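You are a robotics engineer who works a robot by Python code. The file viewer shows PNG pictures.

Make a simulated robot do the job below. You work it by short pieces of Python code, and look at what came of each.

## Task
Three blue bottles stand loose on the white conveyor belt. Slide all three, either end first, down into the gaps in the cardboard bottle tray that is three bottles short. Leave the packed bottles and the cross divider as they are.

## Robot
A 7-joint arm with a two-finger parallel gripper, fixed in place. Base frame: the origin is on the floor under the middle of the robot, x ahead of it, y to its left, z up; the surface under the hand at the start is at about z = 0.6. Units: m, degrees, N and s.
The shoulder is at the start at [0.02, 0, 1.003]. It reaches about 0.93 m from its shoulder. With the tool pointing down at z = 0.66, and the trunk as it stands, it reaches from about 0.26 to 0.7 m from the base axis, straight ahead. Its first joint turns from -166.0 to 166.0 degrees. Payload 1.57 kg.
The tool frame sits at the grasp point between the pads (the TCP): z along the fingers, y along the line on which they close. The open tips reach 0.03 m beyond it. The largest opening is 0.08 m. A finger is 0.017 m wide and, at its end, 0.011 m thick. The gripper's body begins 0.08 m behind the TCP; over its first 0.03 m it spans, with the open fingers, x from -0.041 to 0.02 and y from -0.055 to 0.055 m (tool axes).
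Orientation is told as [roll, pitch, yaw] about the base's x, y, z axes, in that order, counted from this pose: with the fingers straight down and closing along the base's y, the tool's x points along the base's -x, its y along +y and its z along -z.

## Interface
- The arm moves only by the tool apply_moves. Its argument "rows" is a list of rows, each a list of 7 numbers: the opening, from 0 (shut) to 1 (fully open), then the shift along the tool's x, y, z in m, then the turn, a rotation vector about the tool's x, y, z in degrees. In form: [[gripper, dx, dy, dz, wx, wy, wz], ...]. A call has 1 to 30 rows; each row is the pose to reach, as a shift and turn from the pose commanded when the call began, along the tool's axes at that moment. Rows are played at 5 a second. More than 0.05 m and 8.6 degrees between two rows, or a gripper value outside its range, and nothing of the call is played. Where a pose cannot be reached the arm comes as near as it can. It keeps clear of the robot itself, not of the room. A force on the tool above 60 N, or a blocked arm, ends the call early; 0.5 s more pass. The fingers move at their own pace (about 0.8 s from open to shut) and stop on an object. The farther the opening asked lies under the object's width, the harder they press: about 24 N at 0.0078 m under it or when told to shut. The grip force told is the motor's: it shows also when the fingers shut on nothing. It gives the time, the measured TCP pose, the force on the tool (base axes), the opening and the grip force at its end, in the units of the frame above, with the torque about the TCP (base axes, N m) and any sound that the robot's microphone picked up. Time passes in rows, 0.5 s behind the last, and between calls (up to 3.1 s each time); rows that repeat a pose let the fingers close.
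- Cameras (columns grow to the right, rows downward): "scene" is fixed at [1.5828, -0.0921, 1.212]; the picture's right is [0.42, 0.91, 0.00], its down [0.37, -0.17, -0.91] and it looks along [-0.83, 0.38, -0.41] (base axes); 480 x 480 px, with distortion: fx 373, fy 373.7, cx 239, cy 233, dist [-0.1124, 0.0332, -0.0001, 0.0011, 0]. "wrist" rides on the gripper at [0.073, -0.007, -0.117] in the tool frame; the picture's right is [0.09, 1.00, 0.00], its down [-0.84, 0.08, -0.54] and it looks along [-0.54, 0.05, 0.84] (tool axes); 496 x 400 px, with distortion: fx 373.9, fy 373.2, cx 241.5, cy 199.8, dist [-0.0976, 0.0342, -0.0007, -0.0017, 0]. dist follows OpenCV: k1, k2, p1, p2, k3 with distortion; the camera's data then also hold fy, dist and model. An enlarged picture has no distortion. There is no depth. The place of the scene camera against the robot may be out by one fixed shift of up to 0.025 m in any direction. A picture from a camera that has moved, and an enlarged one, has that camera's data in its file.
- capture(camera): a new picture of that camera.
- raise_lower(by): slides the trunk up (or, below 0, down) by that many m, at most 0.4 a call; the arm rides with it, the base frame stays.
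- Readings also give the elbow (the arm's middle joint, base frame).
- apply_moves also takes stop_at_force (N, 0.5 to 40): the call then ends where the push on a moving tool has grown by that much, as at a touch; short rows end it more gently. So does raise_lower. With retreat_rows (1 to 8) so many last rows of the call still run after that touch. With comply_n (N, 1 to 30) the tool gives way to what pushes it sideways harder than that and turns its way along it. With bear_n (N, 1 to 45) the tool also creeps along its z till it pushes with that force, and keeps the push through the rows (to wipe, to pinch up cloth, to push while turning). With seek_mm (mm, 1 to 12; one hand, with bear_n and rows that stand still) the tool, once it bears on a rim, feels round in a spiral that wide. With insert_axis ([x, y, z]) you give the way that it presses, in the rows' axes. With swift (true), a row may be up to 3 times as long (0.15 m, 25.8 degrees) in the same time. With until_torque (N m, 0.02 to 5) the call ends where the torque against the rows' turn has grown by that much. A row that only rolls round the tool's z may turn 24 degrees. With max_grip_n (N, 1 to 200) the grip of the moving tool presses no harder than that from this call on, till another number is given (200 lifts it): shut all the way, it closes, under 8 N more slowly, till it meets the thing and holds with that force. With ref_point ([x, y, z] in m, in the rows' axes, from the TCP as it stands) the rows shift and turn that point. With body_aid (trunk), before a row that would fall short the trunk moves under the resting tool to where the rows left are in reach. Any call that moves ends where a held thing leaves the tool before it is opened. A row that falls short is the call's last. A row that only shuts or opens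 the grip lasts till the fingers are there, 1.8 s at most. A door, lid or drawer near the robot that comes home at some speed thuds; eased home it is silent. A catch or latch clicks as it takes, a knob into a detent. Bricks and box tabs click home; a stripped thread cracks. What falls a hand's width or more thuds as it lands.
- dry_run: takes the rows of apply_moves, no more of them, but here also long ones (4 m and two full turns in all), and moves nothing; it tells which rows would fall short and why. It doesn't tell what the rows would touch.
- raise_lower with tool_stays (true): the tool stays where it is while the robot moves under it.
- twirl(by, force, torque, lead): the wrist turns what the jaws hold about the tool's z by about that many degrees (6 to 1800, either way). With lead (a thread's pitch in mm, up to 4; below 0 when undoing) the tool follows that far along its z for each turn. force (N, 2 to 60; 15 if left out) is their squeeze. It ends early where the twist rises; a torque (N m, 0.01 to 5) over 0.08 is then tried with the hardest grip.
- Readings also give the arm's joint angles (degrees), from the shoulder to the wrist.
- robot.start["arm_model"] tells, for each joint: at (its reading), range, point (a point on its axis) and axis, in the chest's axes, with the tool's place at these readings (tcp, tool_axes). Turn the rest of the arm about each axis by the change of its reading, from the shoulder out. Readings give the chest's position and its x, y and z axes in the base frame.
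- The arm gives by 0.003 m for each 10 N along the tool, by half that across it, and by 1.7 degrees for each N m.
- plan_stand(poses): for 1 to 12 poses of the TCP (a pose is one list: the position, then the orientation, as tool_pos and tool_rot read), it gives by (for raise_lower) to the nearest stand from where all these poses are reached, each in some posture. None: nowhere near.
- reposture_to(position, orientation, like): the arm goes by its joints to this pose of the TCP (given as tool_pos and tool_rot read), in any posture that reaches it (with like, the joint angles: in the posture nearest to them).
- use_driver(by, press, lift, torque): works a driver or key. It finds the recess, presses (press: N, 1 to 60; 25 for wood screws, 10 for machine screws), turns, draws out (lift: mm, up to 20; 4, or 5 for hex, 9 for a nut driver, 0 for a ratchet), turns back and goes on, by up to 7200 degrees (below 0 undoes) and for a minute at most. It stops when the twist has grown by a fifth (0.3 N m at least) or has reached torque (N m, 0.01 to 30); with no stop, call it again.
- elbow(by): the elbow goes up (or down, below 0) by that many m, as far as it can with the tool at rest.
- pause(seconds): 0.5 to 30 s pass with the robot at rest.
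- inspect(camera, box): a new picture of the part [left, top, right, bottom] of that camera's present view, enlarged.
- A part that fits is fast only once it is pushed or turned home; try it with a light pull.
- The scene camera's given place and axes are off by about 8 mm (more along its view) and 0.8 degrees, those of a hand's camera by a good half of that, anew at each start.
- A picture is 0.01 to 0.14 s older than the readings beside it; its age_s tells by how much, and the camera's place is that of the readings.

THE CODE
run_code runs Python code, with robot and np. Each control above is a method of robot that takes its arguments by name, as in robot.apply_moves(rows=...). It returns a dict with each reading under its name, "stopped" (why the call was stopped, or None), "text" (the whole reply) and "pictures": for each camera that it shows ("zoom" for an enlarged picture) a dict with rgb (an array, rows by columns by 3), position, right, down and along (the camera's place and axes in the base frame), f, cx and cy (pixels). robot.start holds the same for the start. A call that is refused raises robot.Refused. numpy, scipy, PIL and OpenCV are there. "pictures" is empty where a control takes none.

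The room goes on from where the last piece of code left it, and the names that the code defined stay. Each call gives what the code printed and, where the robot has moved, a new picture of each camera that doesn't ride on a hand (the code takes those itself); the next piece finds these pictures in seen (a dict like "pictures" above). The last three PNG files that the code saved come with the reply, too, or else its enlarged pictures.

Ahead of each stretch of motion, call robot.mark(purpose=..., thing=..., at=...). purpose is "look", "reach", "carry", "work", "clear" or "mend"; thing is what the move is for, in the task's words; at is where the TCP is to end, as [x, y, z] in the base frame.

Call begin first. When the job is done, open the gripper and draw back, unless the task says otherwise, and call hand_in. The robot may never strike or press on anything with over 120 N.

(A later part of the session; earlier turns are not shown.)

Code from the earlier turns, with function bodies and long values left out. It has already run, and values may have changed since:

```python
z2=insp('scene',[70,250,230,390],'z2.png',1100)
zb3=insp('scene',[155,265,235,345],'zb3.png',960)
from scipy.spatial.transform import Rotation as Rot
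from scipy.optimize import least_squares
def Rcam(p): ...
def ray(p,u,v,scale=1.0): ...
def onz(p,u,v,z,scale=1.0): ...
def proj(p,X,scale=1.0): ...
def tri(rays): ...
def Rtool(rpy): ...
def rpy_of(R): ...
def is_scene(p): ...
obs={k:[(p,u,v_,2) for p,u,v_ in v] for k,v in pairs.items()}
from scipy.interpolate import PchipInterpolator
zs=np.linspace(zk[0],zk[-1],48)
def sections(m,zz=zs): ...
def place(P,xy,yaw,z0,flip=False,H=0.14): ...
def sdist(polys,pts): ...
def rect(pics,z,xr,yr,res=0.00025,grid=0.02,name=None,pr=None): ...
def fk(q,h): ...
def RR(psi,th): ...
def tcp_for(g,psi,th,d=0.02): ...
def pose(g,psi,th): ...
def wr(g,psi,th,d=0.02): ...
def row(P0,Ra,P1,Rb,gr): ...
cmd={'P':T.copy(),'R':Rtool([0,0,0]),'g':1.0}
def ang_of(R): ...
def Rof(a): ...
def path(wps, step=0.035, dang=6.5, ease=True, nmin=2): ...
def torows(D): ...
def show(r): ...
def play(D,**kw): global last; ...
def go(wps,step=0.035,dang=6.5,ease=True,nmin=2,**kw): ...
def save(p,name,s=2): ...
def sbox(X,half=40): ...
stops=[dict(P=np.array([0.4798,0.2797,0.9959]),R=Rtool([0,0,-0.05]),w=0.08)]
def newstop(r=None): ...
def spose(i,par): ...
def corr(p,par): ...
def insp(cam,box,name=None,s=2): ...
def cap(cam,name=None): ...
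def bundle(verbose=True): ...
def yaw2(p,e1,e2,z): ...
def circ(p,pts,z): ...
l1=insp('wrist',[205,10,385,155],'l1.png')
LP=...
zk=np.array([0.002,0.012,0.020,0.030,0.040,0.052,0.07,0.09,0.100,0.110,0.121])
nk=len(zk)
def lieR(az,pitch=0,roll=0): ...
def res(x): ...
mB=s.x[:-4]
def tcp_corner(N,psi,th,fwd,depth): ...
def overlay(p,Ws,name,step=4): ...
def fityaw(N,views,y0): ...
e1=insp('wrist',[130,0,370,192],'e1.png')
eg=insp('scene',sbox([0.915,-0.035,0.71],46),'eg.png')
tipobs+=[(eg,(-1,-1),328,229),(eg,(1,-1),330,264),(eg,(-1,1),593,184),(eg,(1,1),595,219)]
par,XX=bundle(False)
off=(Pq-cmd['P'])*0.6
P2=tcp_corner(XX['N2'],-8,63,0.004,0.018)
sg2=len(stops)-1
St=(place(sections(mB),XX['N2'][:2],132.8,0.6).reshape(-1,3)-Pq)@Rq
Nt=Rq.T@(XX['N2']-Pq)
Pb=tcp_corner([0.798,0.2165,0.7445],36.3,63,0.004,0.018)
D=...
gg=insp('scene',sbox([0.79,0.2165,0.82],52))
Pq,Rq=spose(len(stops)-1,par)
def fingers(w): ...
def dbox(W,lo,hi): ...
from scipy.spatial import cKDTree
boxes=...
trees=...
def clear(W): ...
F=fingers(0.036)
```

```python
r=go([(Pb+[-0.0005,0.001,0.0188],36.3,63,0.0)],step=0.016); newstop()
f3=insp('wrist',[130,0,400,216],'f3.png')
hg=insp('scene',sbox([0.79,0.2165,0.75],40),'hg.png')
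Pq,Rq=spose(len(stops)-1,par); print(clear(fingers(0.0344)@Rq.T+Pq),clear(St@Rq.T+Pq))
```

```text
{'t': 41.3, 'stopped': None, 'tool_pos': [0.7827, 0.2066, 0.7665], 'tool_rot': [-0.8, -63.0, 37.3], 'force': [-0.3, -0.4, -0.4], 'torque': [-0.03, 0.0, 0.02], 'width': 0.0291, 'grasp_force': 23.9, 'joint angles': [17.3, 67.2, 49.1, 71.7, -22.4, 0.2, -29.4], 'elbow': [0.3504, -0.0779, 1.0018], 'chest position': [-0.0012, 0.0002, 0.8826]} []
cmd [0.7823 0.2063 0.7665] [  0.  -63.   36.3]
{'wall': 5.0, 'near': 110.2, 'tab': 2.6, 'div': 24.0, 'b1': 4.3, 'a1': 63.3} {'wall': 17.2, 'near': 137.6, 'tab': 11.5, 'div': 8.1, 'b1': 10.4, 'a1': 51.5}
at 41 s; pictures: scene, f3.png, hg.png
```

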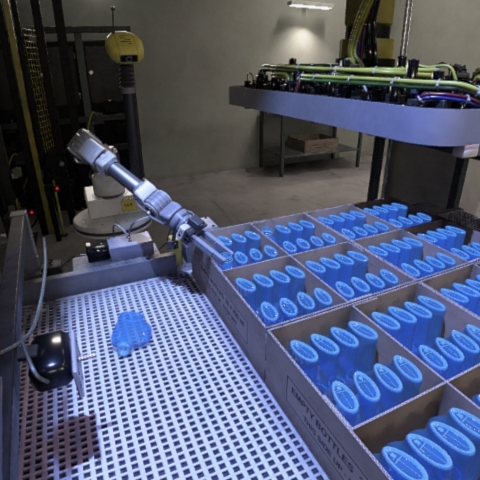

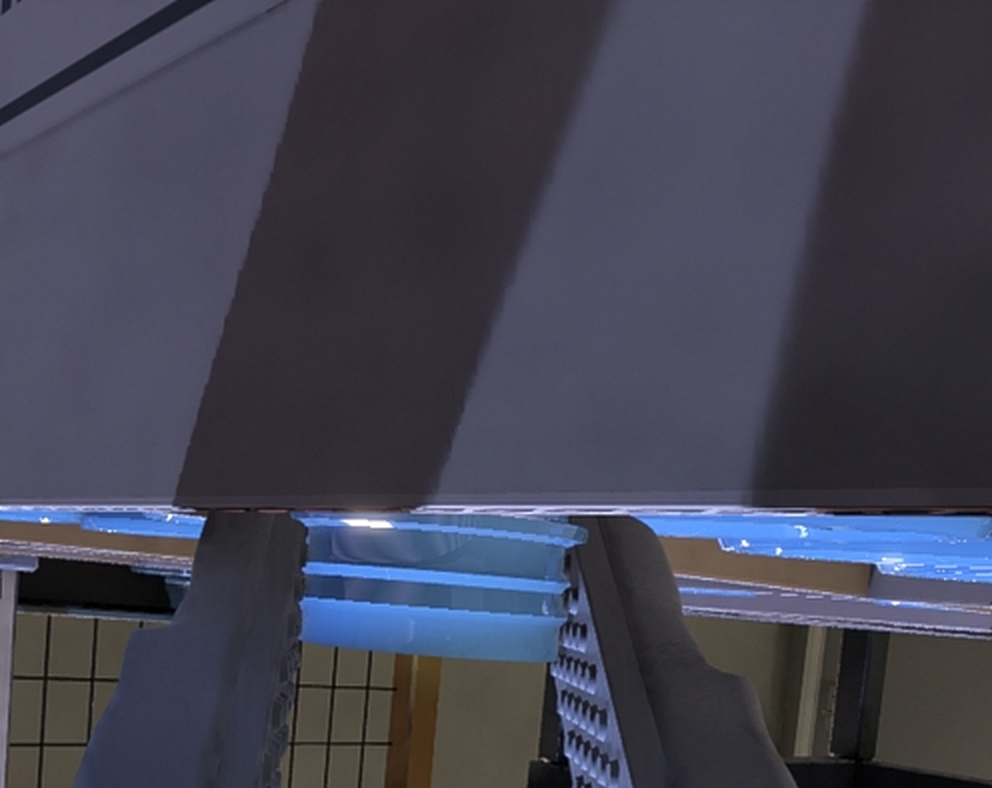

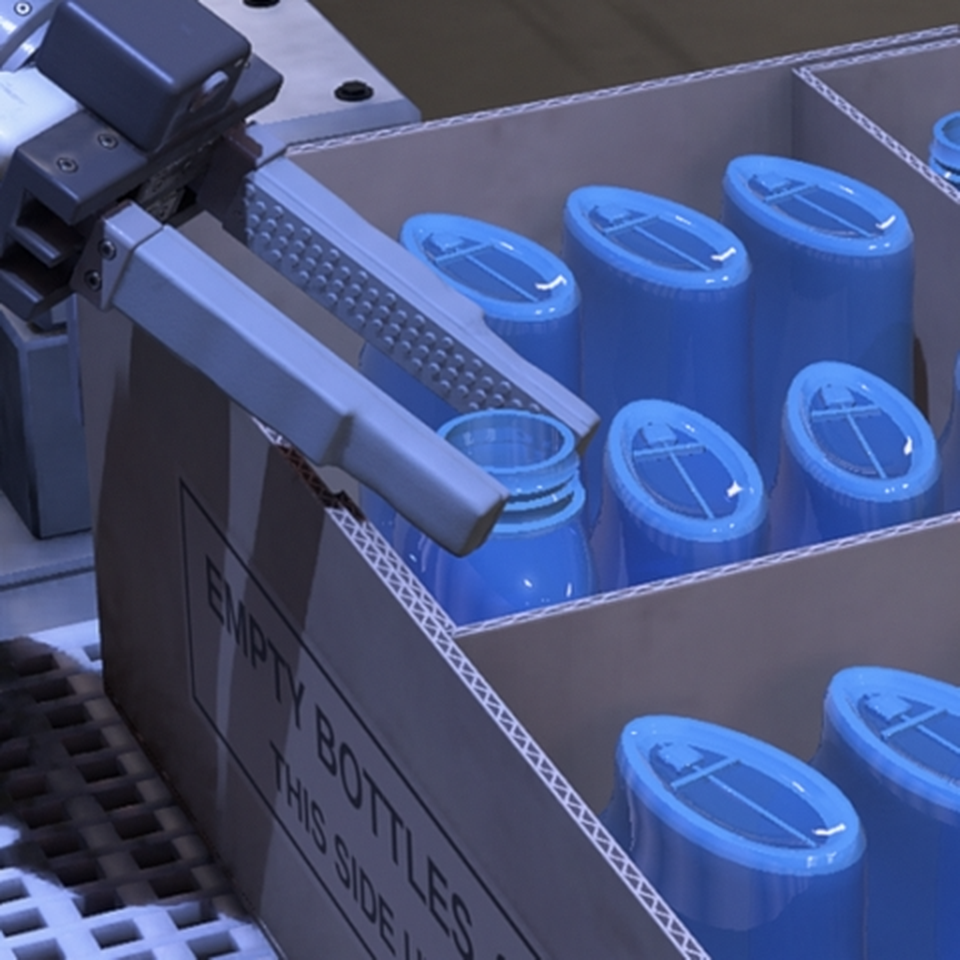

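```python
Pr=cmd['P']+[-0.022,-0.02,0.04]
robot.mark(purpose='clear',thing='blue bottle in the far gap',at=list(map(float,Pr)))
r=play(np.array([np.r_[cmd['P'],36.3,63,0,0.43]]))
if r['width']>0.0322 and r['grasp_force']<2:
    r=go([(Pr,35,62,0.43)],step=0.02)
newstop()
hg=insp('scene',sbox([0.79,0.2165,0.75],40),'hg.png')
lg=insp('scene',[92,292,172,372],'lg.png')
```

```text
{'t': 41.8, 'stopped': None, 'tool_pos': [0.7827, 0.2067, 0.7666], 'tool_rot': [-0.8, -63.0, 37.3], 'force': [-0.4, -0.6, 0.3], 'torque': [0.03, 0.0, 0.02], 'width': 0.0339, 'grasp_force': 0.0, 'joint angles': [17.3, 67.2, 49.1, 71.7, -22.4, 0.2, -29.3], 'elbow': [0.3543, -0.0744, 1.0022], 'chest position': [-0.0012, 0.0002, 0.8826]} []
cmd [0.7823 0.2063 0.7665] [  0.  -63.   36.3]
{'t': 43.2, 'stopped': None, 'tool_pos': [0.7593, 0.1862, 0.806], 'tool_rot': [-0.6, -62.3, 35.7], 'force': [-0.1, 0.1, 1.3], 'torque': [0.0, 0.03, 0.0], 'width': 0.0339, 'grasp_force': 0.1, 'joint angles': [20.5, 58.9, 48.0, 79.5, -19.8, -0.4, -26.6], 'elbow': [0.3292, -0.0878, 1.051], 'chest position': [-0.0012, 0.0002, 0.8826]} []
cmd [0.7603 0.1863 0.8065] [  0. -62.  35.]
at 43 s; pictures: scene, hg.png, lg.png
```

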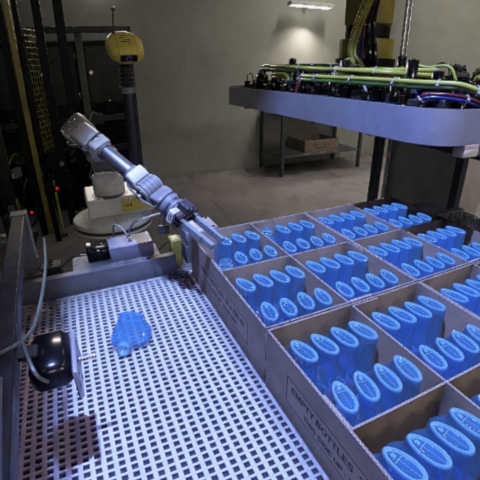

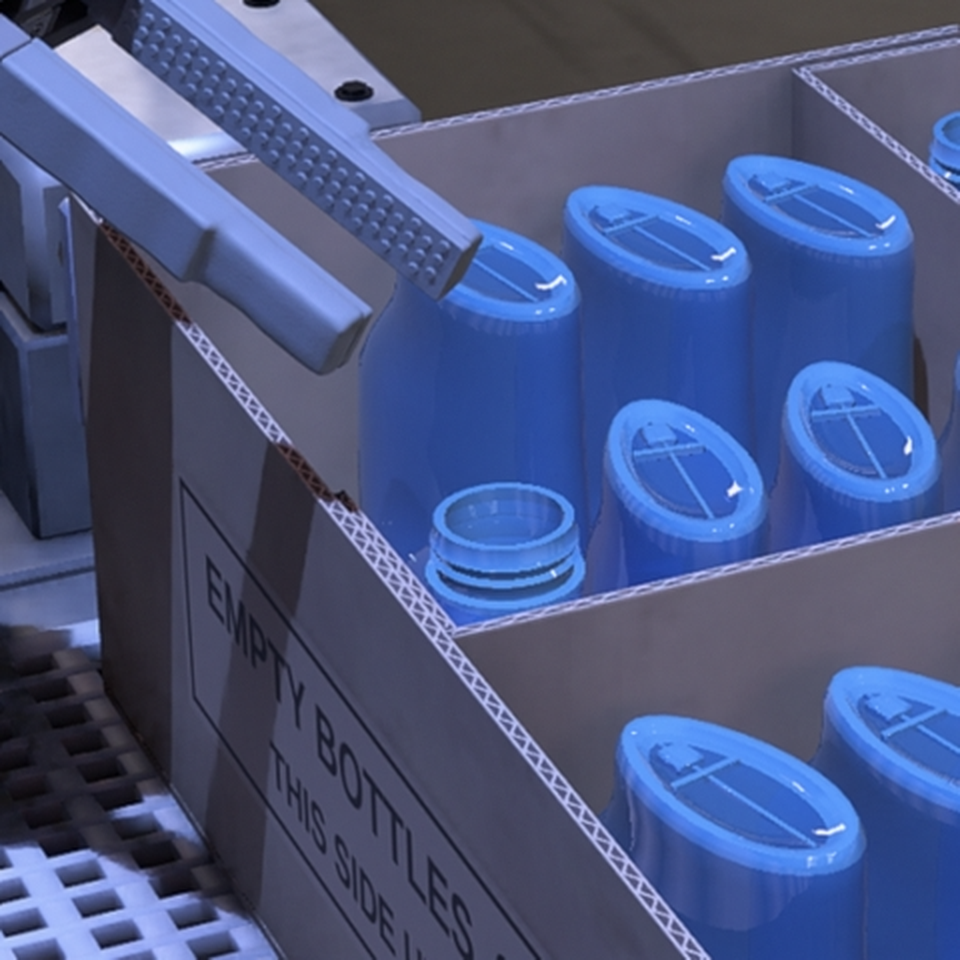

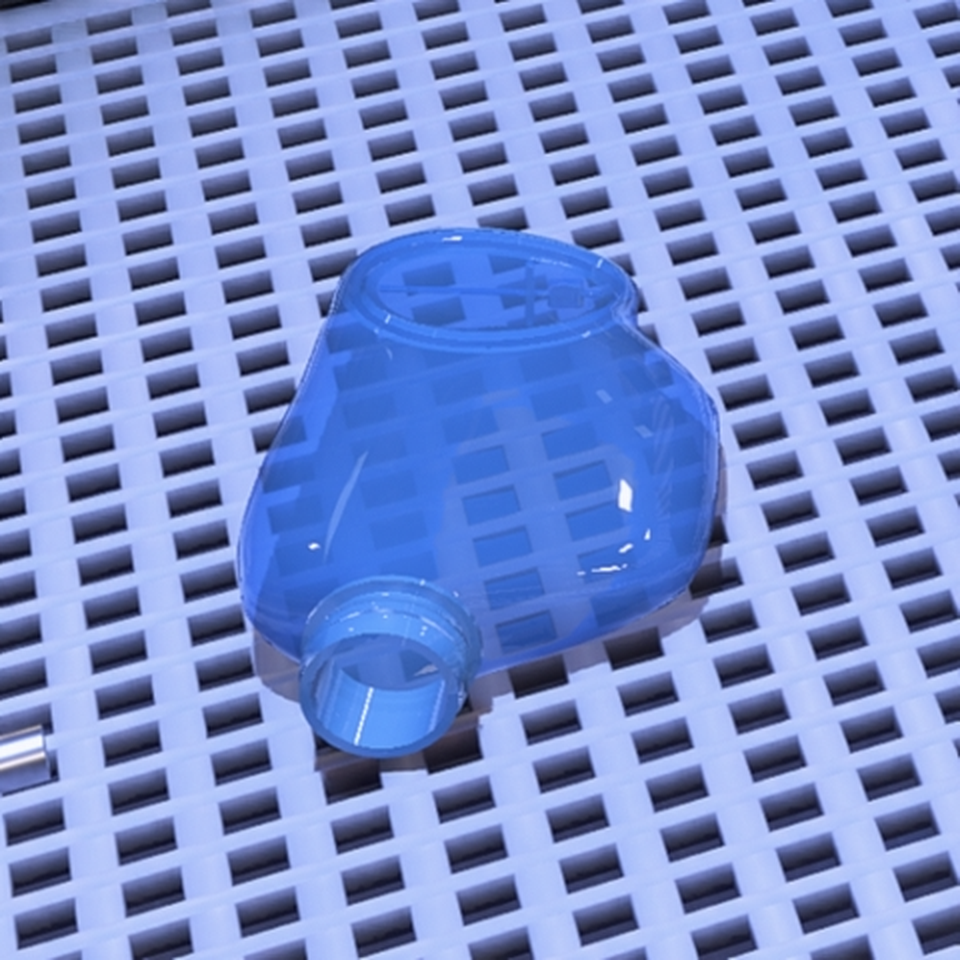

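```python
print('placed neck',onz(corr(hg,par),504,514,0.7445,2))
clg=corr(lg,par); cl1=corr(l1,par); S=sections(mB)
LG=[(460,227),(400,234),(360,252),(341,280),(325,325),(297,392),(262,465),(242,525),(237,565),(243,610),(268,645),(520,668),(600,642),(660,612),(695,578),(711,525),(720,460),(719,410),(700,380),(665,350),(639,300),(620,266),(570,243),(520,231)]
def lpose(x): return x[:3],lieR(*x[3:6])
def f(x):
    t,R=lpose(x); W=S.reshape(-1,3)@R.T+t
    r=list(sdist(proj(cl1,W,2).reshape(len(zs),-1,2),np.array(LP,float))/2)+list(sdist(proj(clg,W,2).reshape(len(zs),-1,2),np.array(LG,float))/2)
    r+=list(proj(clg,R@[0,0,0.14]+t,2)[0]-[382,694])+list(proj(clg,R@[0.009,0,0.0025]+t,2)[0]-[530,296])+list(proj(cl1,R@[0.009,0,0.002]+t,2)[0]-[428,168])
    return np.array(r)
s=least_squares(f,[0.7604,-0.0408,0.618,-18.7,0,-11],x_scale=[.001]*3+[1]*3); xl_=s.x; print(s.cost,xl_)
tL,RL=lpose(xl_); print('lowest',(S.reshape(-1,3)@RL.T+tL)[:,2].min())
overlay(lg,[S.reshape(-1,3)@RL.T+tL],'ov.png')
cS=corr(zb3,par); pr=onz(cS,277,92,0.6,2); print('rail end',pr)
o,d=ray(corr(z2,par),742,97,1100/480); print('rail top',o+d*(pr[0]-o[0])/d[0])
```

```text
placed neck [0.797  0.2175 0.7445]
134.4096516586639 [  0.7601  -0.0413   0.6179 -18.323   -1.3202  -8.571 ]
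lowest 0.5986938421208641
rail end [0.5568 0.1392 0.6   ]
rail top [0.5568 0.1392 0.6686]
at 43 s; pictures: ov.png
```

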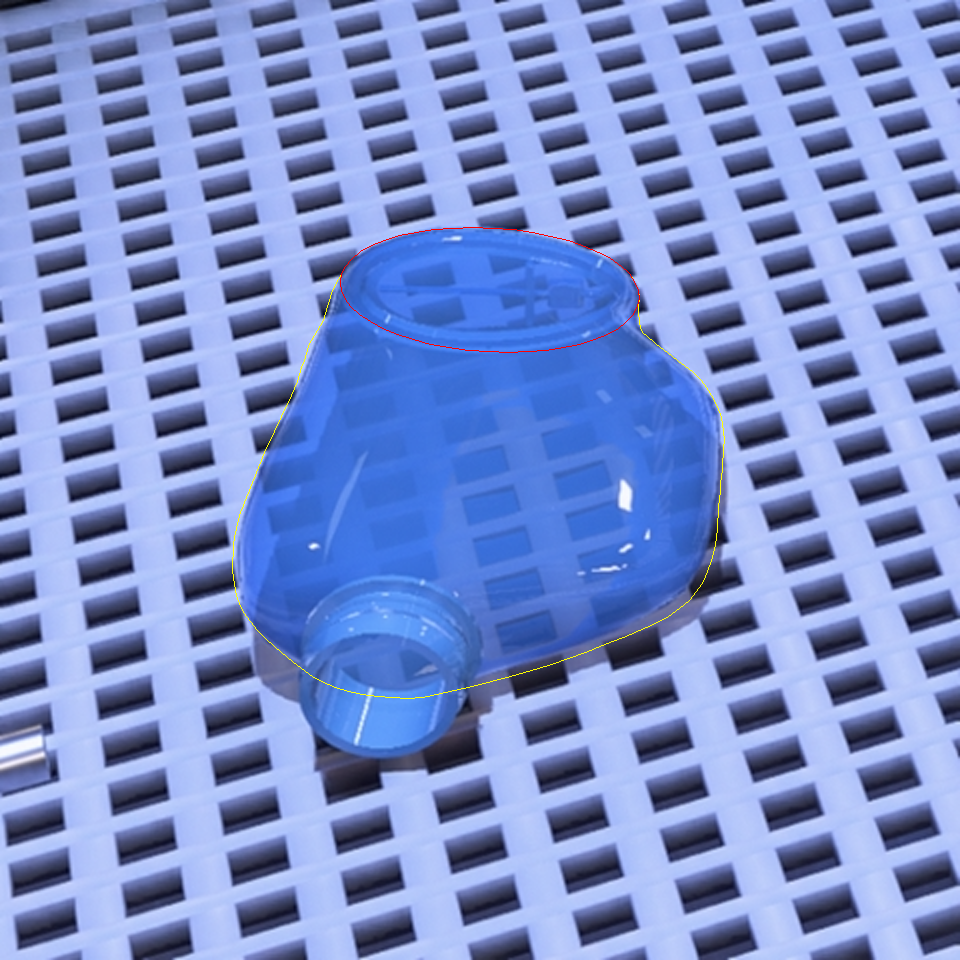

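```python
zr=np.linspace(0.001,0.045,177)
xr_v=PchipInterpolator(zk,mB[nk:2*nk],extrapolate=True)(zr); xl_v=PchipInterpolator(zk,mB[:nk],extrapolate=True)(zr)
xr_h=np.maximum(xr_v,np.interp(zr,[0.001,0.04],[0.0325,0.0538]))
def ridge(x): return np.c_[x,0*zr,zr]
cam_pts=np.array([[x,y,z] for x,z in((0.093,-0.129),(0.08,-0.106),(0.072,-0.145),(0.058,-0.12)) for y in(-0.024,0.006)])
body_pts=np.array([[x,y,z] for x in(-0.041,0.02) for y in np.linspace(-0.058,0.058,12) for z in(-0.08,-0.11)])
trees['B2']=cKDTree(place(sections(mB,np.linspace(0,0.121,100)),(0.797,0.2175),177,0.6045).reshape(-1,3))
def grasp(th,gam,rho,depth,tL,RL):
    ax=RL[:,2]; az=np.degrees(np.arctan2(ax[1],ax[0]))
    R=Rot.from_rotvec(ax*np.radians(rho)).as_matrix()@RR(az+gam,th)
    P=tL+ax*depth-R@[0.0085,0,0.03]
    P[2]+=0.6025-(fingers(0.08)@R.T+P)[:,2].min()
    out={}
    for k,x in(('flat',-xl_v),('vis',xr_v),('hull',xr_h)):
        Q=(ridge(x)@RL.T+tL-P)@R; ok=(abs(Q[:,0])<0.0085)&(Q[:,2]<0.0295)
        if not ok.any(): return None
        i=np.argmax(abs(Q[:,1])*ok); out[k]=(zr[ok].min(),zr[ok].max(),zr[i],Q[i,1])
    return P,R,out
def neckdown(alpha): return Rot.from_euler('z',alpha,degrees=True).as_matrix()@np.diag([1.,-1,-1])
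for th,gam,rho,depth in [(45,0,0,0.008),(45,8,0,0.008),(45,8,-4,0.008),(45,8,-4,0.011),(48,10,-3,0.010),(50,8,-3,0.011),(40,8,-3,0.008),(45,13,-3,0.01)]:
    P,R,o=grasp(th,gam,rho,depth,tL,RL)
    print((th,gam,rho,depth),{k:np.round(np.array(v)*1000,1).tolist() for k,v in o.items()},'W',np.round([o['vis'][3]-o['flat'][3],o['hull'][3]-o['flat'][3]],4),'cam',np.round((cam_pts@R.T+P).min(0),3))
    P=P+R[:,1]*(o['vis'][3]+o['flat'][3])/2
    Rb=neckdown(2); tb=np.array([0.664,0.215,0.7445]); Rh=Rb@RL.T@R; Ph=tb+Rb@RL.T@(P-tL)
    print('    ',np.round(Ph,3),np.round(ang_of(Rh),1),clear(fingers(0.077)@Rh.T+Ph))
print(clear(S.reshape(-1,3)@Rb.T+tb))
```

```text
(45, 0, 0, 0.008) {'flat': [1.0, 11.0, 11.0, -35.2], 'vis': [1.0, 17.5, 17.5, 35.0], 'hull': [1.0, 16.8, 16.8, 40.6]} W [0.0702 0.0759] cam [ 0.597 -0.022  0.648]
     [0.663 0.203 0.751] [-96.6 -46.3   0. ] {'wall': 2.7, 'near': 6.6, 'tab': 62.4, 'div': 129.5, 'b1': 54.6, 'a1': 23.2, 'B2': 32.0}
(45, 8, 0, 0.008) {'flat': [1.0, 16.0, 16.0, -35.8], 'vis': [1.0, 13.0, 1.0, 32.8], 'hull': [1.0, 11.8, 11.8, 37.0]} W [0.0686 0.0729] cam [ 0.594 -0.042  0.648]
     [0.659 0.203 0.751] [-88.5 -45.8  11.5] {'wall': 6.0, 'near': 1.5, 'tab': 65.8, 'div': 131.2, 'b1': 59.1, 'a1': 22.2, 'B2': 36.5}
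(45, 8, -4, 0.008) {'flat': [1.0, 22.0, 22.0, -37.8], 'vis': [1.0, 11.8, 1.0, 32.2], 'hull': [1.0, 11.0, 11.0, 36.2]} W [0.07  0.074] cam [ 0.595 -0.038  0.653]
     [0.659 0.2   0.751] [-84.5 -45.8  11.5] {'wall': 0.7, 'near': 2.6, 'tab': 65.0, 'div': 131.8, 'b1': 59.9, 'a1': 27.6, 'B2': 36.8}
(45, 8, -4, 0.011) {'flat': [1.5, 25.0, 25.0, -38.3], 'vis': [1.0, 14.8, 14.8, 32.8], 'hull': [1.0, 13.8, 13.8, 37.7]} W [0.0711 0.076 ] cam [ 0.598 -0.039  0.653]
     [0.659 0.2   0.748] [-84.5 -45.8  11.5] {'wall': -1.3, 'near': 1.9, 'tab': 64.9, 'div': 131.8, 'b1': 58.3, 'a1': 26.0, 'B2': 34.8}
(48, 10, -3, 0.01) {'flat': [1.0, 23.2, 23.2, -37.9], 'vis': [1.0, 12.0, 1.0, 32.8], 'hull': [1.0, 11.0, 11.0, 36.4]} W [0.0707 0.0743] cam [ 0.594 -0.045  0.644]
     [0.658 0.201 0.75 ] [-84.5 -42.5  13.6] {'wall': 1.6, 'near': 0.9, 'tab': 66.1, 'div': 131.7, 'b1': 59.7, 'a1': 24.4, 'B2': 37.1}
(50, 8, -3, 0.011) {'flat': [1.0, 22.8, 22.8, -37.4], 'vis': [1.0, 13.5, 13.5, 32.8], 'hull': [1.0, 12.5, 12.5, 37.3]} W [0.0701 0.0747] cam [ 0.594 -0.04   0.639]
     [0.659 0.202 0.75 ] [-86.8 -40.8  10.6] {'wall': 4.1, 'near': 2.2, 'tab': 65.4, 'div': 131.7, 'b1': 58.0, 'a1': 24.6, 'B2': 35.6}
(40, 8, -3, 0.008) {'flat': [1.0, 21.2, 21.2, -37.4], 'vis': [1.0, 14.0, 14.0, 32.4], 'hull': [1.0, 12.8, 12.8, 37.0]} W [0.0698 0.0744] cam [ 0.6   -0.039  0.664]
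     [0.659 0.199 0.748] [-83.9 -50.6  12.7] {'wall': -1.6, 'near': 1.7, 'tab': 64.8, 'div': 131.4, 'b1': 59.5, 'a1': 26.3, 'B2': 35.8}
(45, 13, -3, 0.01) {'flat': [1.8, 25.8, 25.8, -39.2], 'vis': [1.0, 11.2, 1.0, 32.9], 'hull': [1.0, 10.0, 10.0, 35.6]} W [0.0721 0.0749] cam [ 0.597 -0.052  0.652]
     [0.657 0.201 0.748] [-80.6 -44.8  18.5] {'wall': -1.8, 'near': -1.1, 'tab': 67.1, 'div': 132.0, 'b1': 61.2, 'a1': 23.3, 'B2': 38.4}
{'wall': 14.5, 'near': 24.0, 'tab': 60.1, 'div': 121.7, 'b1': 40.5, 'a1': 11.2, 'B2': 15.6}
at 43 s; pictures: none, as the robot has not moved
```

```python
def plan_grasp():
    P,R,o=grasp(48,8,-1,0.010,tL,RL)
    P=P+R[:,1]*((o['vis'][3]+o['hull'][3])/2+o['flat'][3])/2
    print({k:np.round(np.array(v)*1000,1).tolist() for k,v in o.items()},P,ang_of(R)); return P,R
PG,RG=plan_grasp(); aG=ang_of(RG)
robot.mark(purpose='mend',thing='fallen blue bottle: reach for its base',at=list(map(float,PG)))
D=path([([0.735,0.085,0.795],16,55,0.9),(PG-RG[:,2]*0.05,aG[0],aG[1],1.0,aG[2])],step=0.035)
print(robot.dry_run(rows=torows(np.vstack([D,np.r_[PG,aG,1]])))['text'],len(D))
hand=np.vstack([fingers(0.08),cam_pts,body_pts])
cl=[min(clear(hand@Rof(d[3:6]).T+d[:3]).values()) for d in D]; print(cl); assert min(cl)>15
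r=play(D); newstop()
w7=cap('wrist','w7.png')
i1=insp('wrist',[120,20,380,228],'i1.png')
ig=insp('scene',sbox([0.76,-0.04,0.64],46),'ig.png')
```

```text
{'flat': [1.0, 18.8, 18.8, -36.2], 'vis': [1.0, 13.8, 13.8, 32.9], 'hull': [1.0, 12.5, 12.5, 37.5]} [ 0.7534 -0.0415  0.6298] [-9.2508 47.8516 -1.4754]
every row is in reach 11
[42.1, 37.8, 29.1, 36.6, 59.5, 85.1, 107.0, 120.1, 128.8, 134.9, 137.7]
{'t': 45.9, 'stopped': None, 'tool_pos': [0.7181, -0.0358, 0.6613], 'tool_rot': [-1.5, -48.0, -9.0], 'force': [-0.3, 0.2, 0.4], 'torque': [-0.01, -0.01, 0.03], 'width': 0.0781, 'grasp_force': 0.0, 'joint angles': [-5.5, 53.7, -8.4, 91.5, 18.7, -12.3, -6.9], 'elbow': [0.3305, 0.0247, 1.0692], 'chest position': [-0.0012, 0.0002, 0.8826]} []
cmd [ 0.717  -0.0343  0.6634] [ -1.4754 -47.8516  -9.2508]
at 46 s; pictures: scene, w7.png, i1.png, ig.png
```

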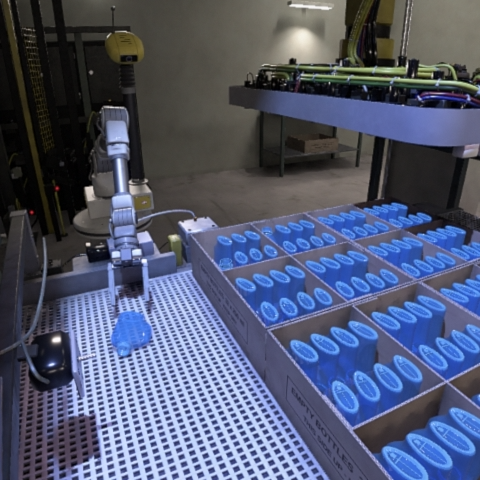

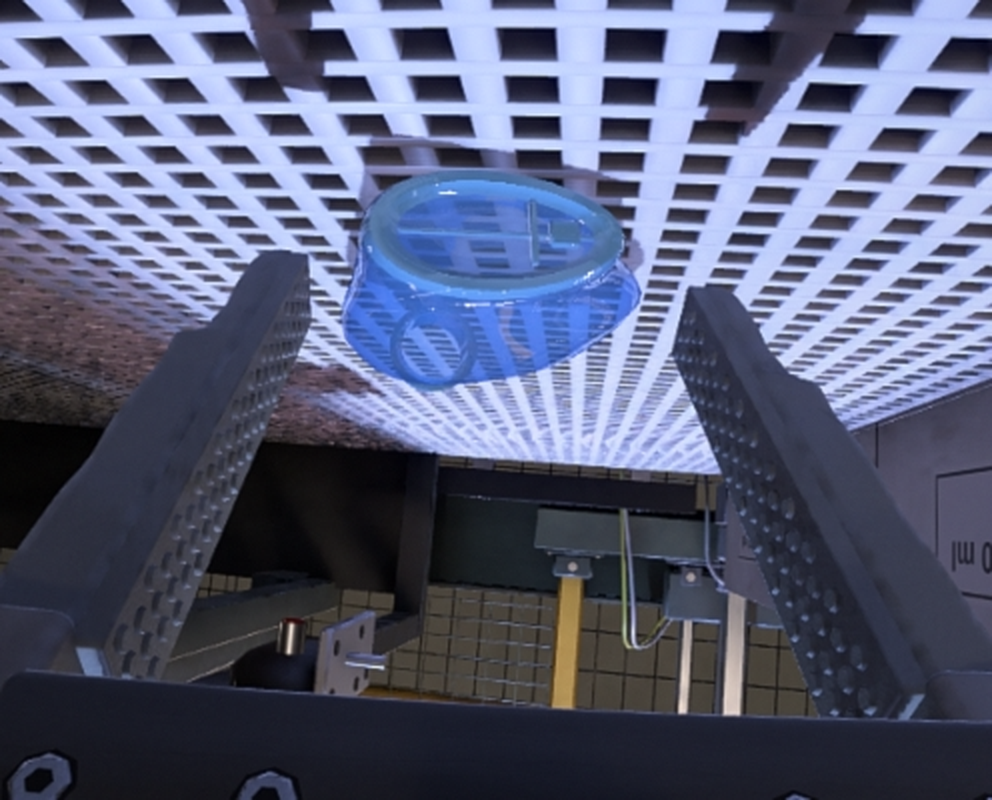

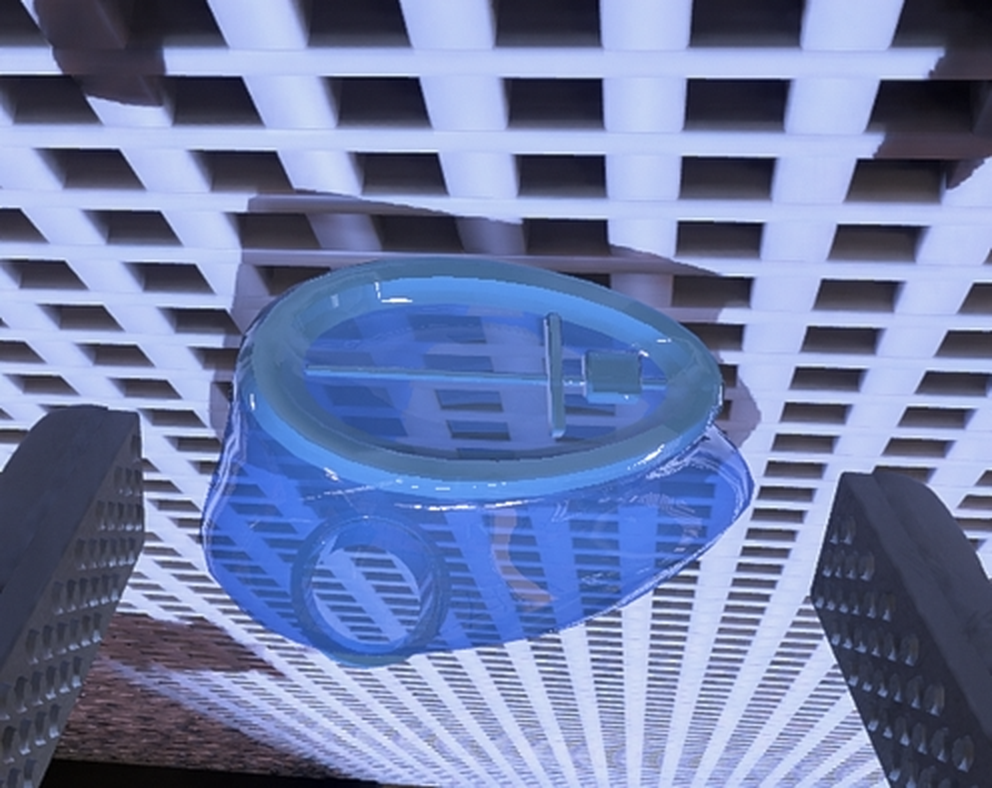

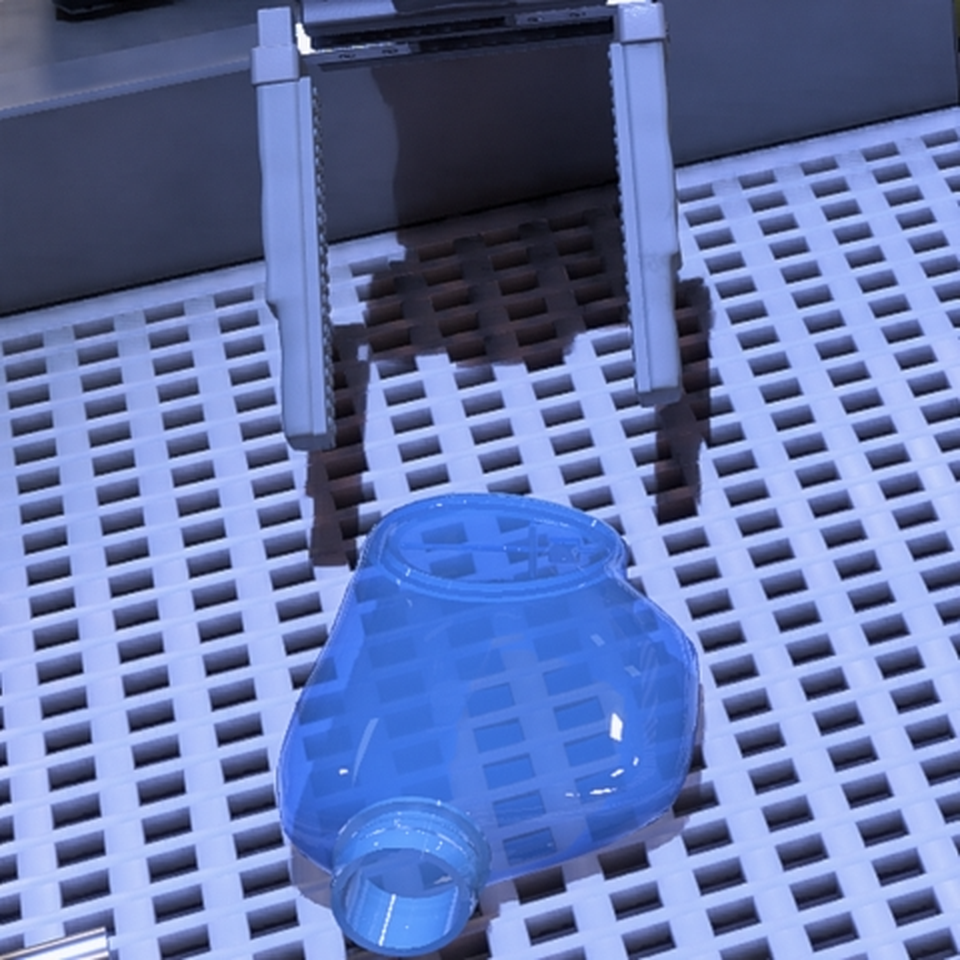

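```python
stops[-1]['P']=np.array(last['tool_pos'])*0.8+cmd['P']*0.2
obs['LX']=[(i1,555,378,2),(lg,530,296,2),(l1,428,168,2)]; obs['LM']=[(i1,368,599,2),(lg,382,694,2)]
tipobs+=[(ig,(-1,-1),328,434),(ig,(-1,1),638,392),(i1,(1,-1),138,411),(i1,(1,1),841,474)]
par,XX=bundle(False); print(par[:14],par[-6:],{k:XX[k] for k in('LX','LM','Q0','C0','a1','X1')})
Pq,Rq=spose(len(stops)-1,par); print(Pq,rpy_of(Rq),Pq-cmd['P'])
clg=corr(lg,par); cl1=corr(l1,par); ci=corr(i1,par)
def lined(c,t,R,pts):
    a,b=proj(c,np.array([[-0.02,0,0.002],[0.02,0,0.002]])@R.T+t,2); n=np.array([-(b-a)[1],(b-a)[0]]); n/=np.linalg.norm(n)
    return list((np.array(pts)-a)@n)
def f(x):
    t,R=lpose(x); W=S.reshape(-1,3)@R.T+t
    r=list(sdist(proj(cl1,W,2).reshape(len(zs),-1,2),np.array(LP,float))/6)+list(sdist(proj(clg,W,2).reshape(len(zs),-1,2),np.array(LG,float))/6)
    r+=list((R@[0,0,0.14]+t-XX['LM'])/[0.001,0.0003,0.0005])+list((R@[x[6],0,0.0022]+t-XX['LX'])/0.0003)+lined(ci,t,R,[(305,371),(668,382)])
    return np.array(r)
s=least_squares(f,np.r_[xl_[:6],0.009],x_scale=[.001]*3+[1]*3+[.001]); xl_=s.x; print(s.cost,xl_)
tL,RL=lpose(xl_); overlay(i1,[S.reshape(-1,3)@RL.T+tL],'ov.png')
PG,RG=plan_grasp()
```

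```text
[ 0.0305 -0.0133  0.0094  0.0047  0.0098 -0.0046 -0.004  -0.0017  0.0017
  0.0011  0.0041 -0.0009  0.0008 -0.0006] [ 0.0001  0.0003  0.0003  0.0002 -0.0006 -0.0006] {'LX': array([ 0.7654, -0.0349,  0.6154]), 'LM': array([ 0.8914, -0.085 ,  0.6197]), 'Q0': array([0.5977, 0.179 , 0.6006]), 'C0': array([0.5981, 0.1805, 0.7493]), 'a1': array([0.6625, 0.2623, 0.7422]), 'X1': array([ 0.7084, -0.1165,  0.6022])}
[ 0.7179 -0.0352  0.6621] [ -1.4645 -47.9801  -9.1385] [ 0.001  -0.0009 -0.0013]
17.509052798743525 [  0.7601  -0.0418   0.6168 -18.1441  -1.1073  -7.6866   0.0083]
{'flat': [1.0, 20.5, 20.5, -36.4], 'vis': [1.0, 13.3, 1.0, 33.0], 'hull': [1.0, 12.0, 12.0, 37.3]} [ 0.7533 -0.0421  0.6298] [-9.0681 47.8516 -1.4755]
at 46 s; pictures: ov.png
```

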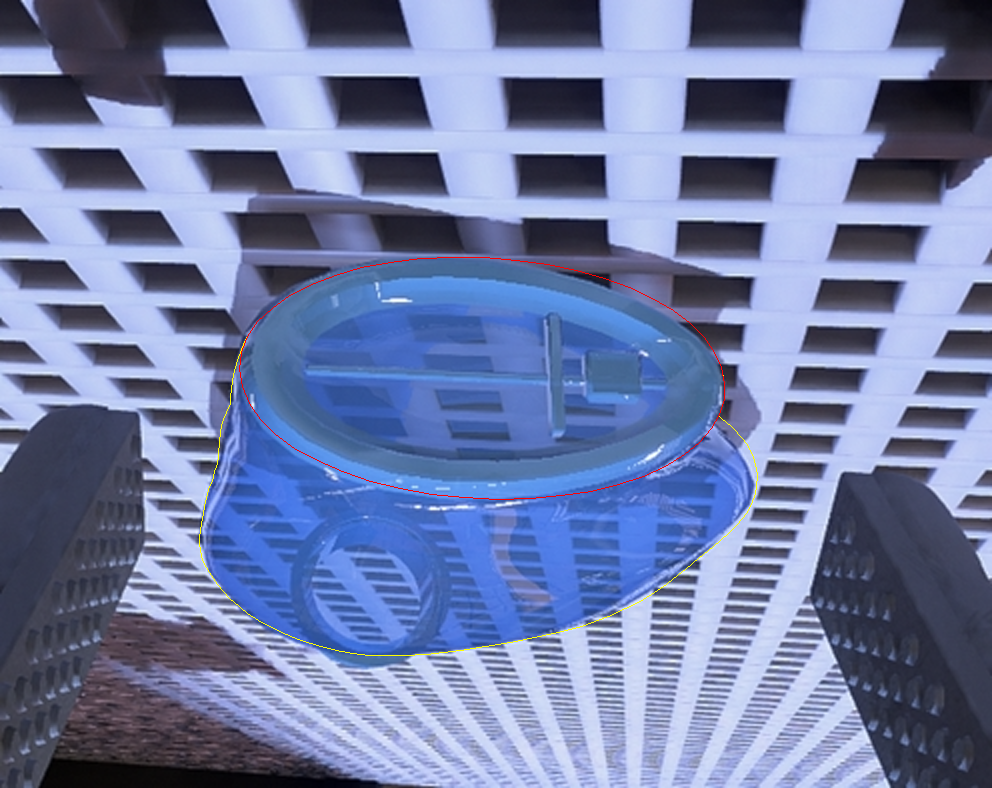

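```python
cmd['P']=cmd['P']+(Pq-cmd['P'])*0.75
aG=ang_of(RG)
robot.mark(purpose='mend',thing='fallen blue bottle: grip its base',at=list(map(float,PG)))
r=go([(PG,aG[0],aG[1],1.0,aG[2])],step=0.008,ease=False,stop_at_force=4); newstop()
j1=insp('wrist',[120,60,380,268],'j1.png')
jg=insp('scene',sbox([0.79,-0.05,0.63],40),'jg.png')
```

```text
{'t': 48.2, 'stopped': None, 'tool_pos': [0.7529, -0.0422, 0.6306], 'tool_rot': [-1.6, -47.9, -8.9], 'force': [0.4, 0.2, -1.0], 'torque': [-0.03, 0.01, 0.02], 'width': 0.0781, 'grasp_force': 0.0, 'joint angles': [-4.8, 61.6, -9.1, 80.7, 19.2, -9.2, -6.8], 'elbow': [0.3502, 0.0224, 1.0238], 'chest position': [-0.0012, 0.0002, 0.8826]} []
cmd [ 0.7533 -0.0421  0.6298] [ -1.4755 -47.8516  -9.0681]
at 48 s; pictures: scene, j1.png, jg.png
```

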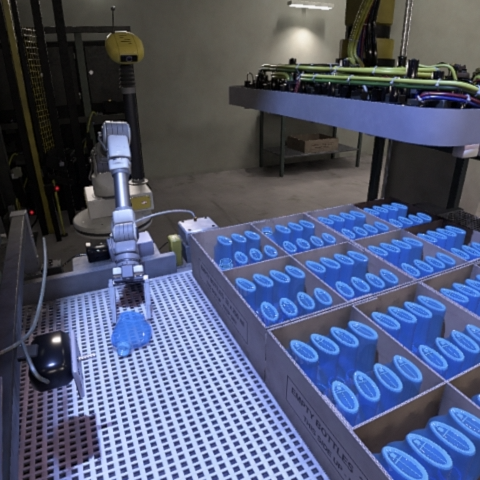

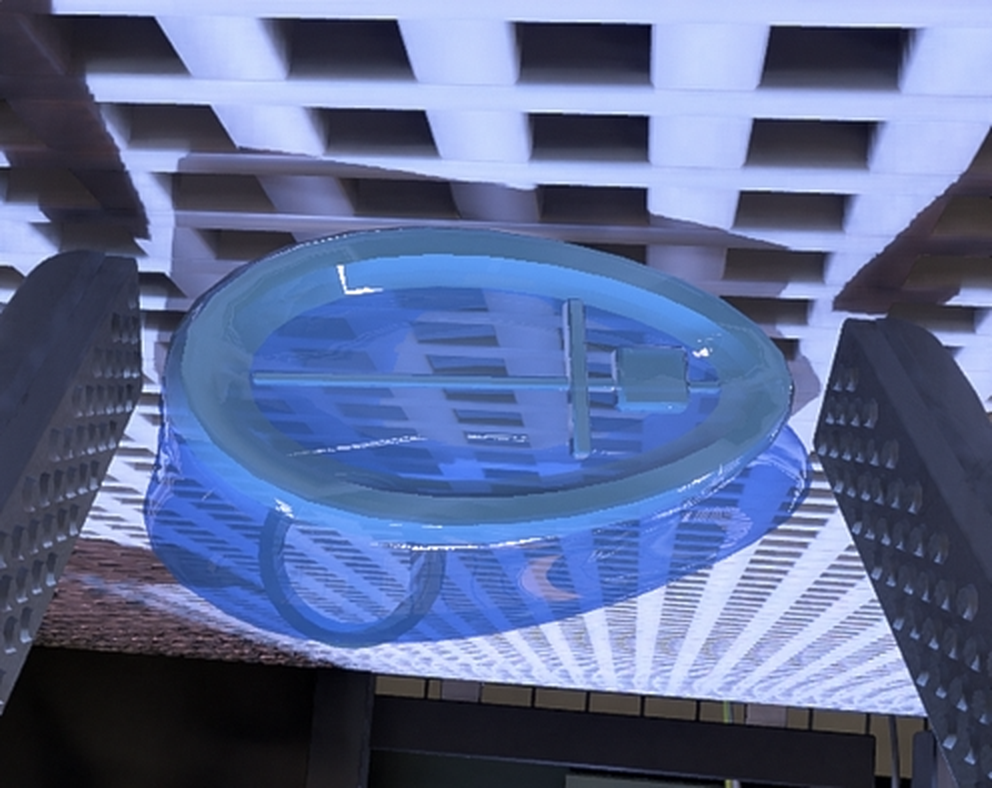

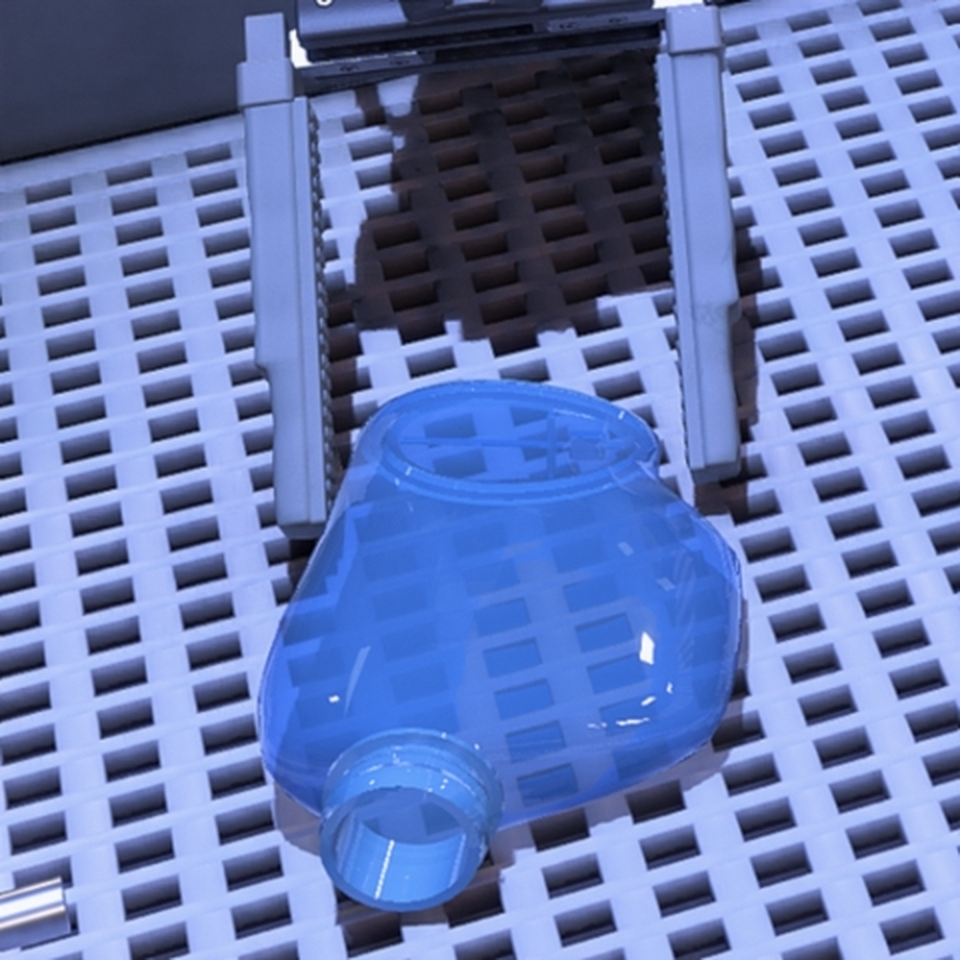

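```python
r=play(np.array([np.r_[cmd['P'],aG,g] for g in (0.91,0.85,0.79,0.70)])); newstop()
j2=insp('wrist',[120,60,380,268],'j2.png')
jg2=insp('scene',sbox([0.79,-0.05,0.63],40),'jg2.png')
```

```text
{'t': 49.8, 'stopped': None, 'tool_pos': [0.753, -0.0421, 0.6307], 'tool_rot': [-1.4, -48.0, -9.1], 'force': [0.2, -0.6, 1.1], 'torque': [0.01, -0.01, -0.02], 'width': 0.0662, 'grasp_force': 21.6, 'joint angles': [-4.7, 61.6, -9.1, 80.7, 19.2, -9.2, -6.8], 'elbow': [0.3502, 0.0224, 1.0238], 'chest position': [-0.0012, 0.0002, 0.8826]} []
cmd [ 0.7533 -0.0421  0.6298] [ -1.4755 -47.8516  -9.0681]
at 50 s; pictures: scene, j2.png, jg2.png
```

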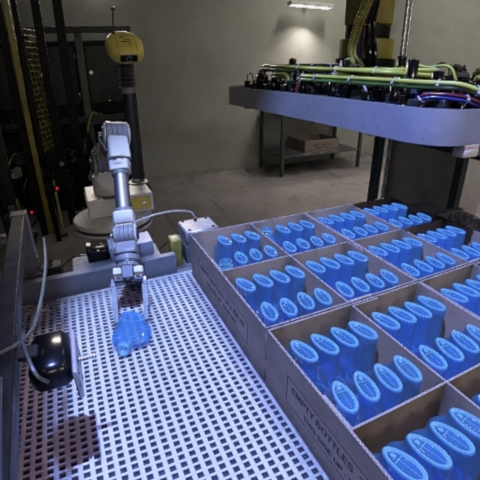

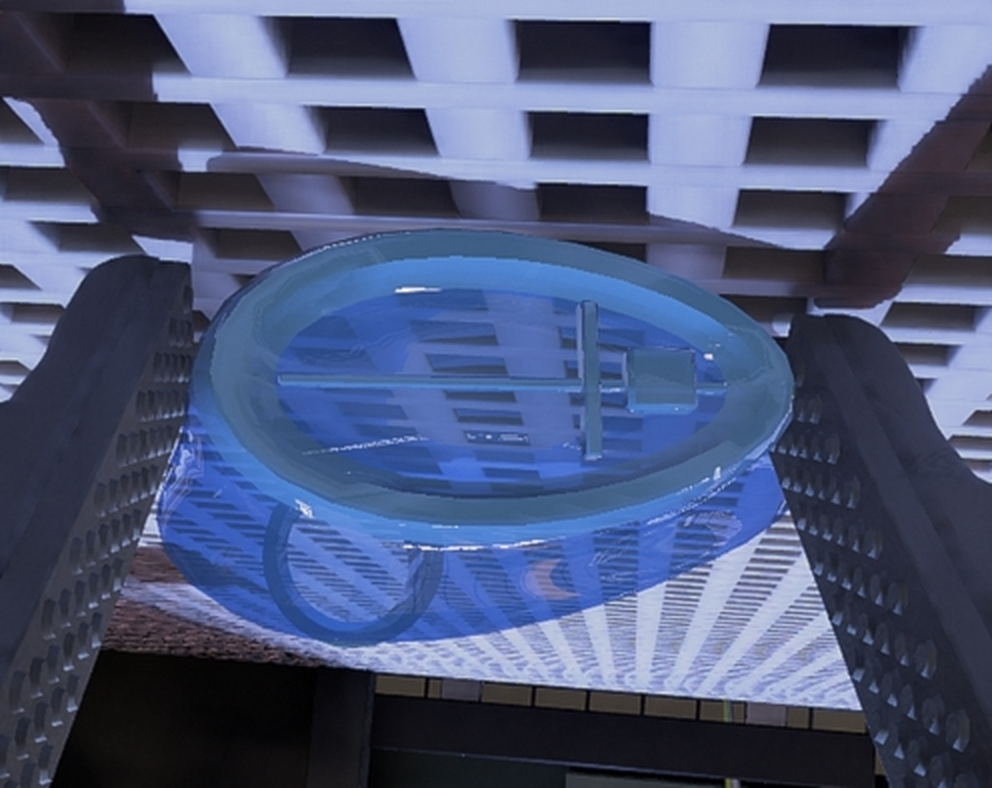

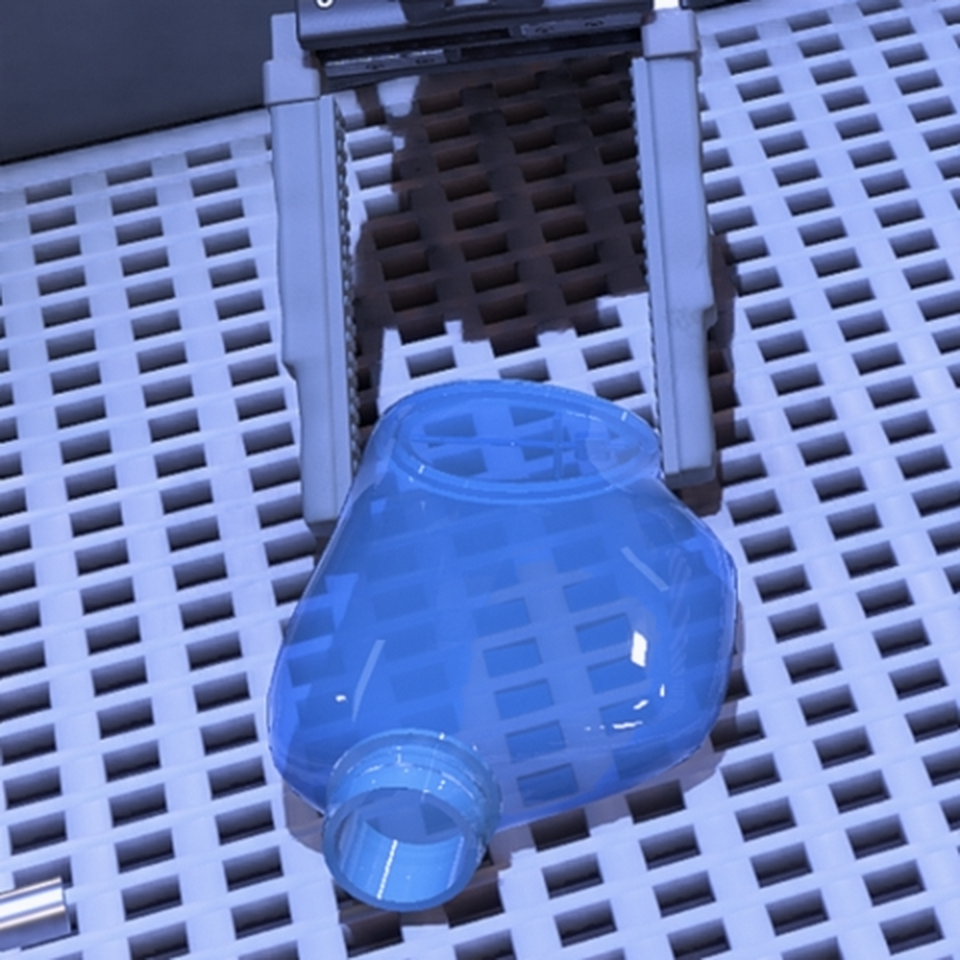

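```python
robot.mark(purpose='mend',thing='fallen blue bottle: raise it and turn it neck down',at=[0.66,0.07,0.775])
r=go([(cmd['P']+[-0.012,0.006,0.036],aG[0]-3,aG[1]-10,0.68,aG[2])],step=0.012,dang=4); newstop()
j3=insp('wrist',[120,60,380,268],'j3.png')
jg3=insp('scene',sbox([0.79,-0.05,0.63],40),'jg3.png')
```

```text
{'t': 51.5, 'stopped': None, 'tool_pos': [0.7419, -0.0363, 0.6678], 'tool_rot': [-1.6, -38.0, -12.2], 'force': [0.2, 0.1, 0.1], 'torque': [0.02, -0.01, -0.03], 'width': 0.0658, 'grasp_force': 21.4, 'joint angles': [-12.0, 57.9, -20.0, 78.0, 23.6, 10.0, -2.7], 'elbow': [0.3393, 0.0572, 1.0463], 'chest position': [-0.0012, 0.0003, 0.8826]} []
cmd [ 0.7413 -0.0361  0.6658] [ -1.4755 -37.8516 -12.0681]
at 52 s; pictures: scene, j3.png, jg3.png
```

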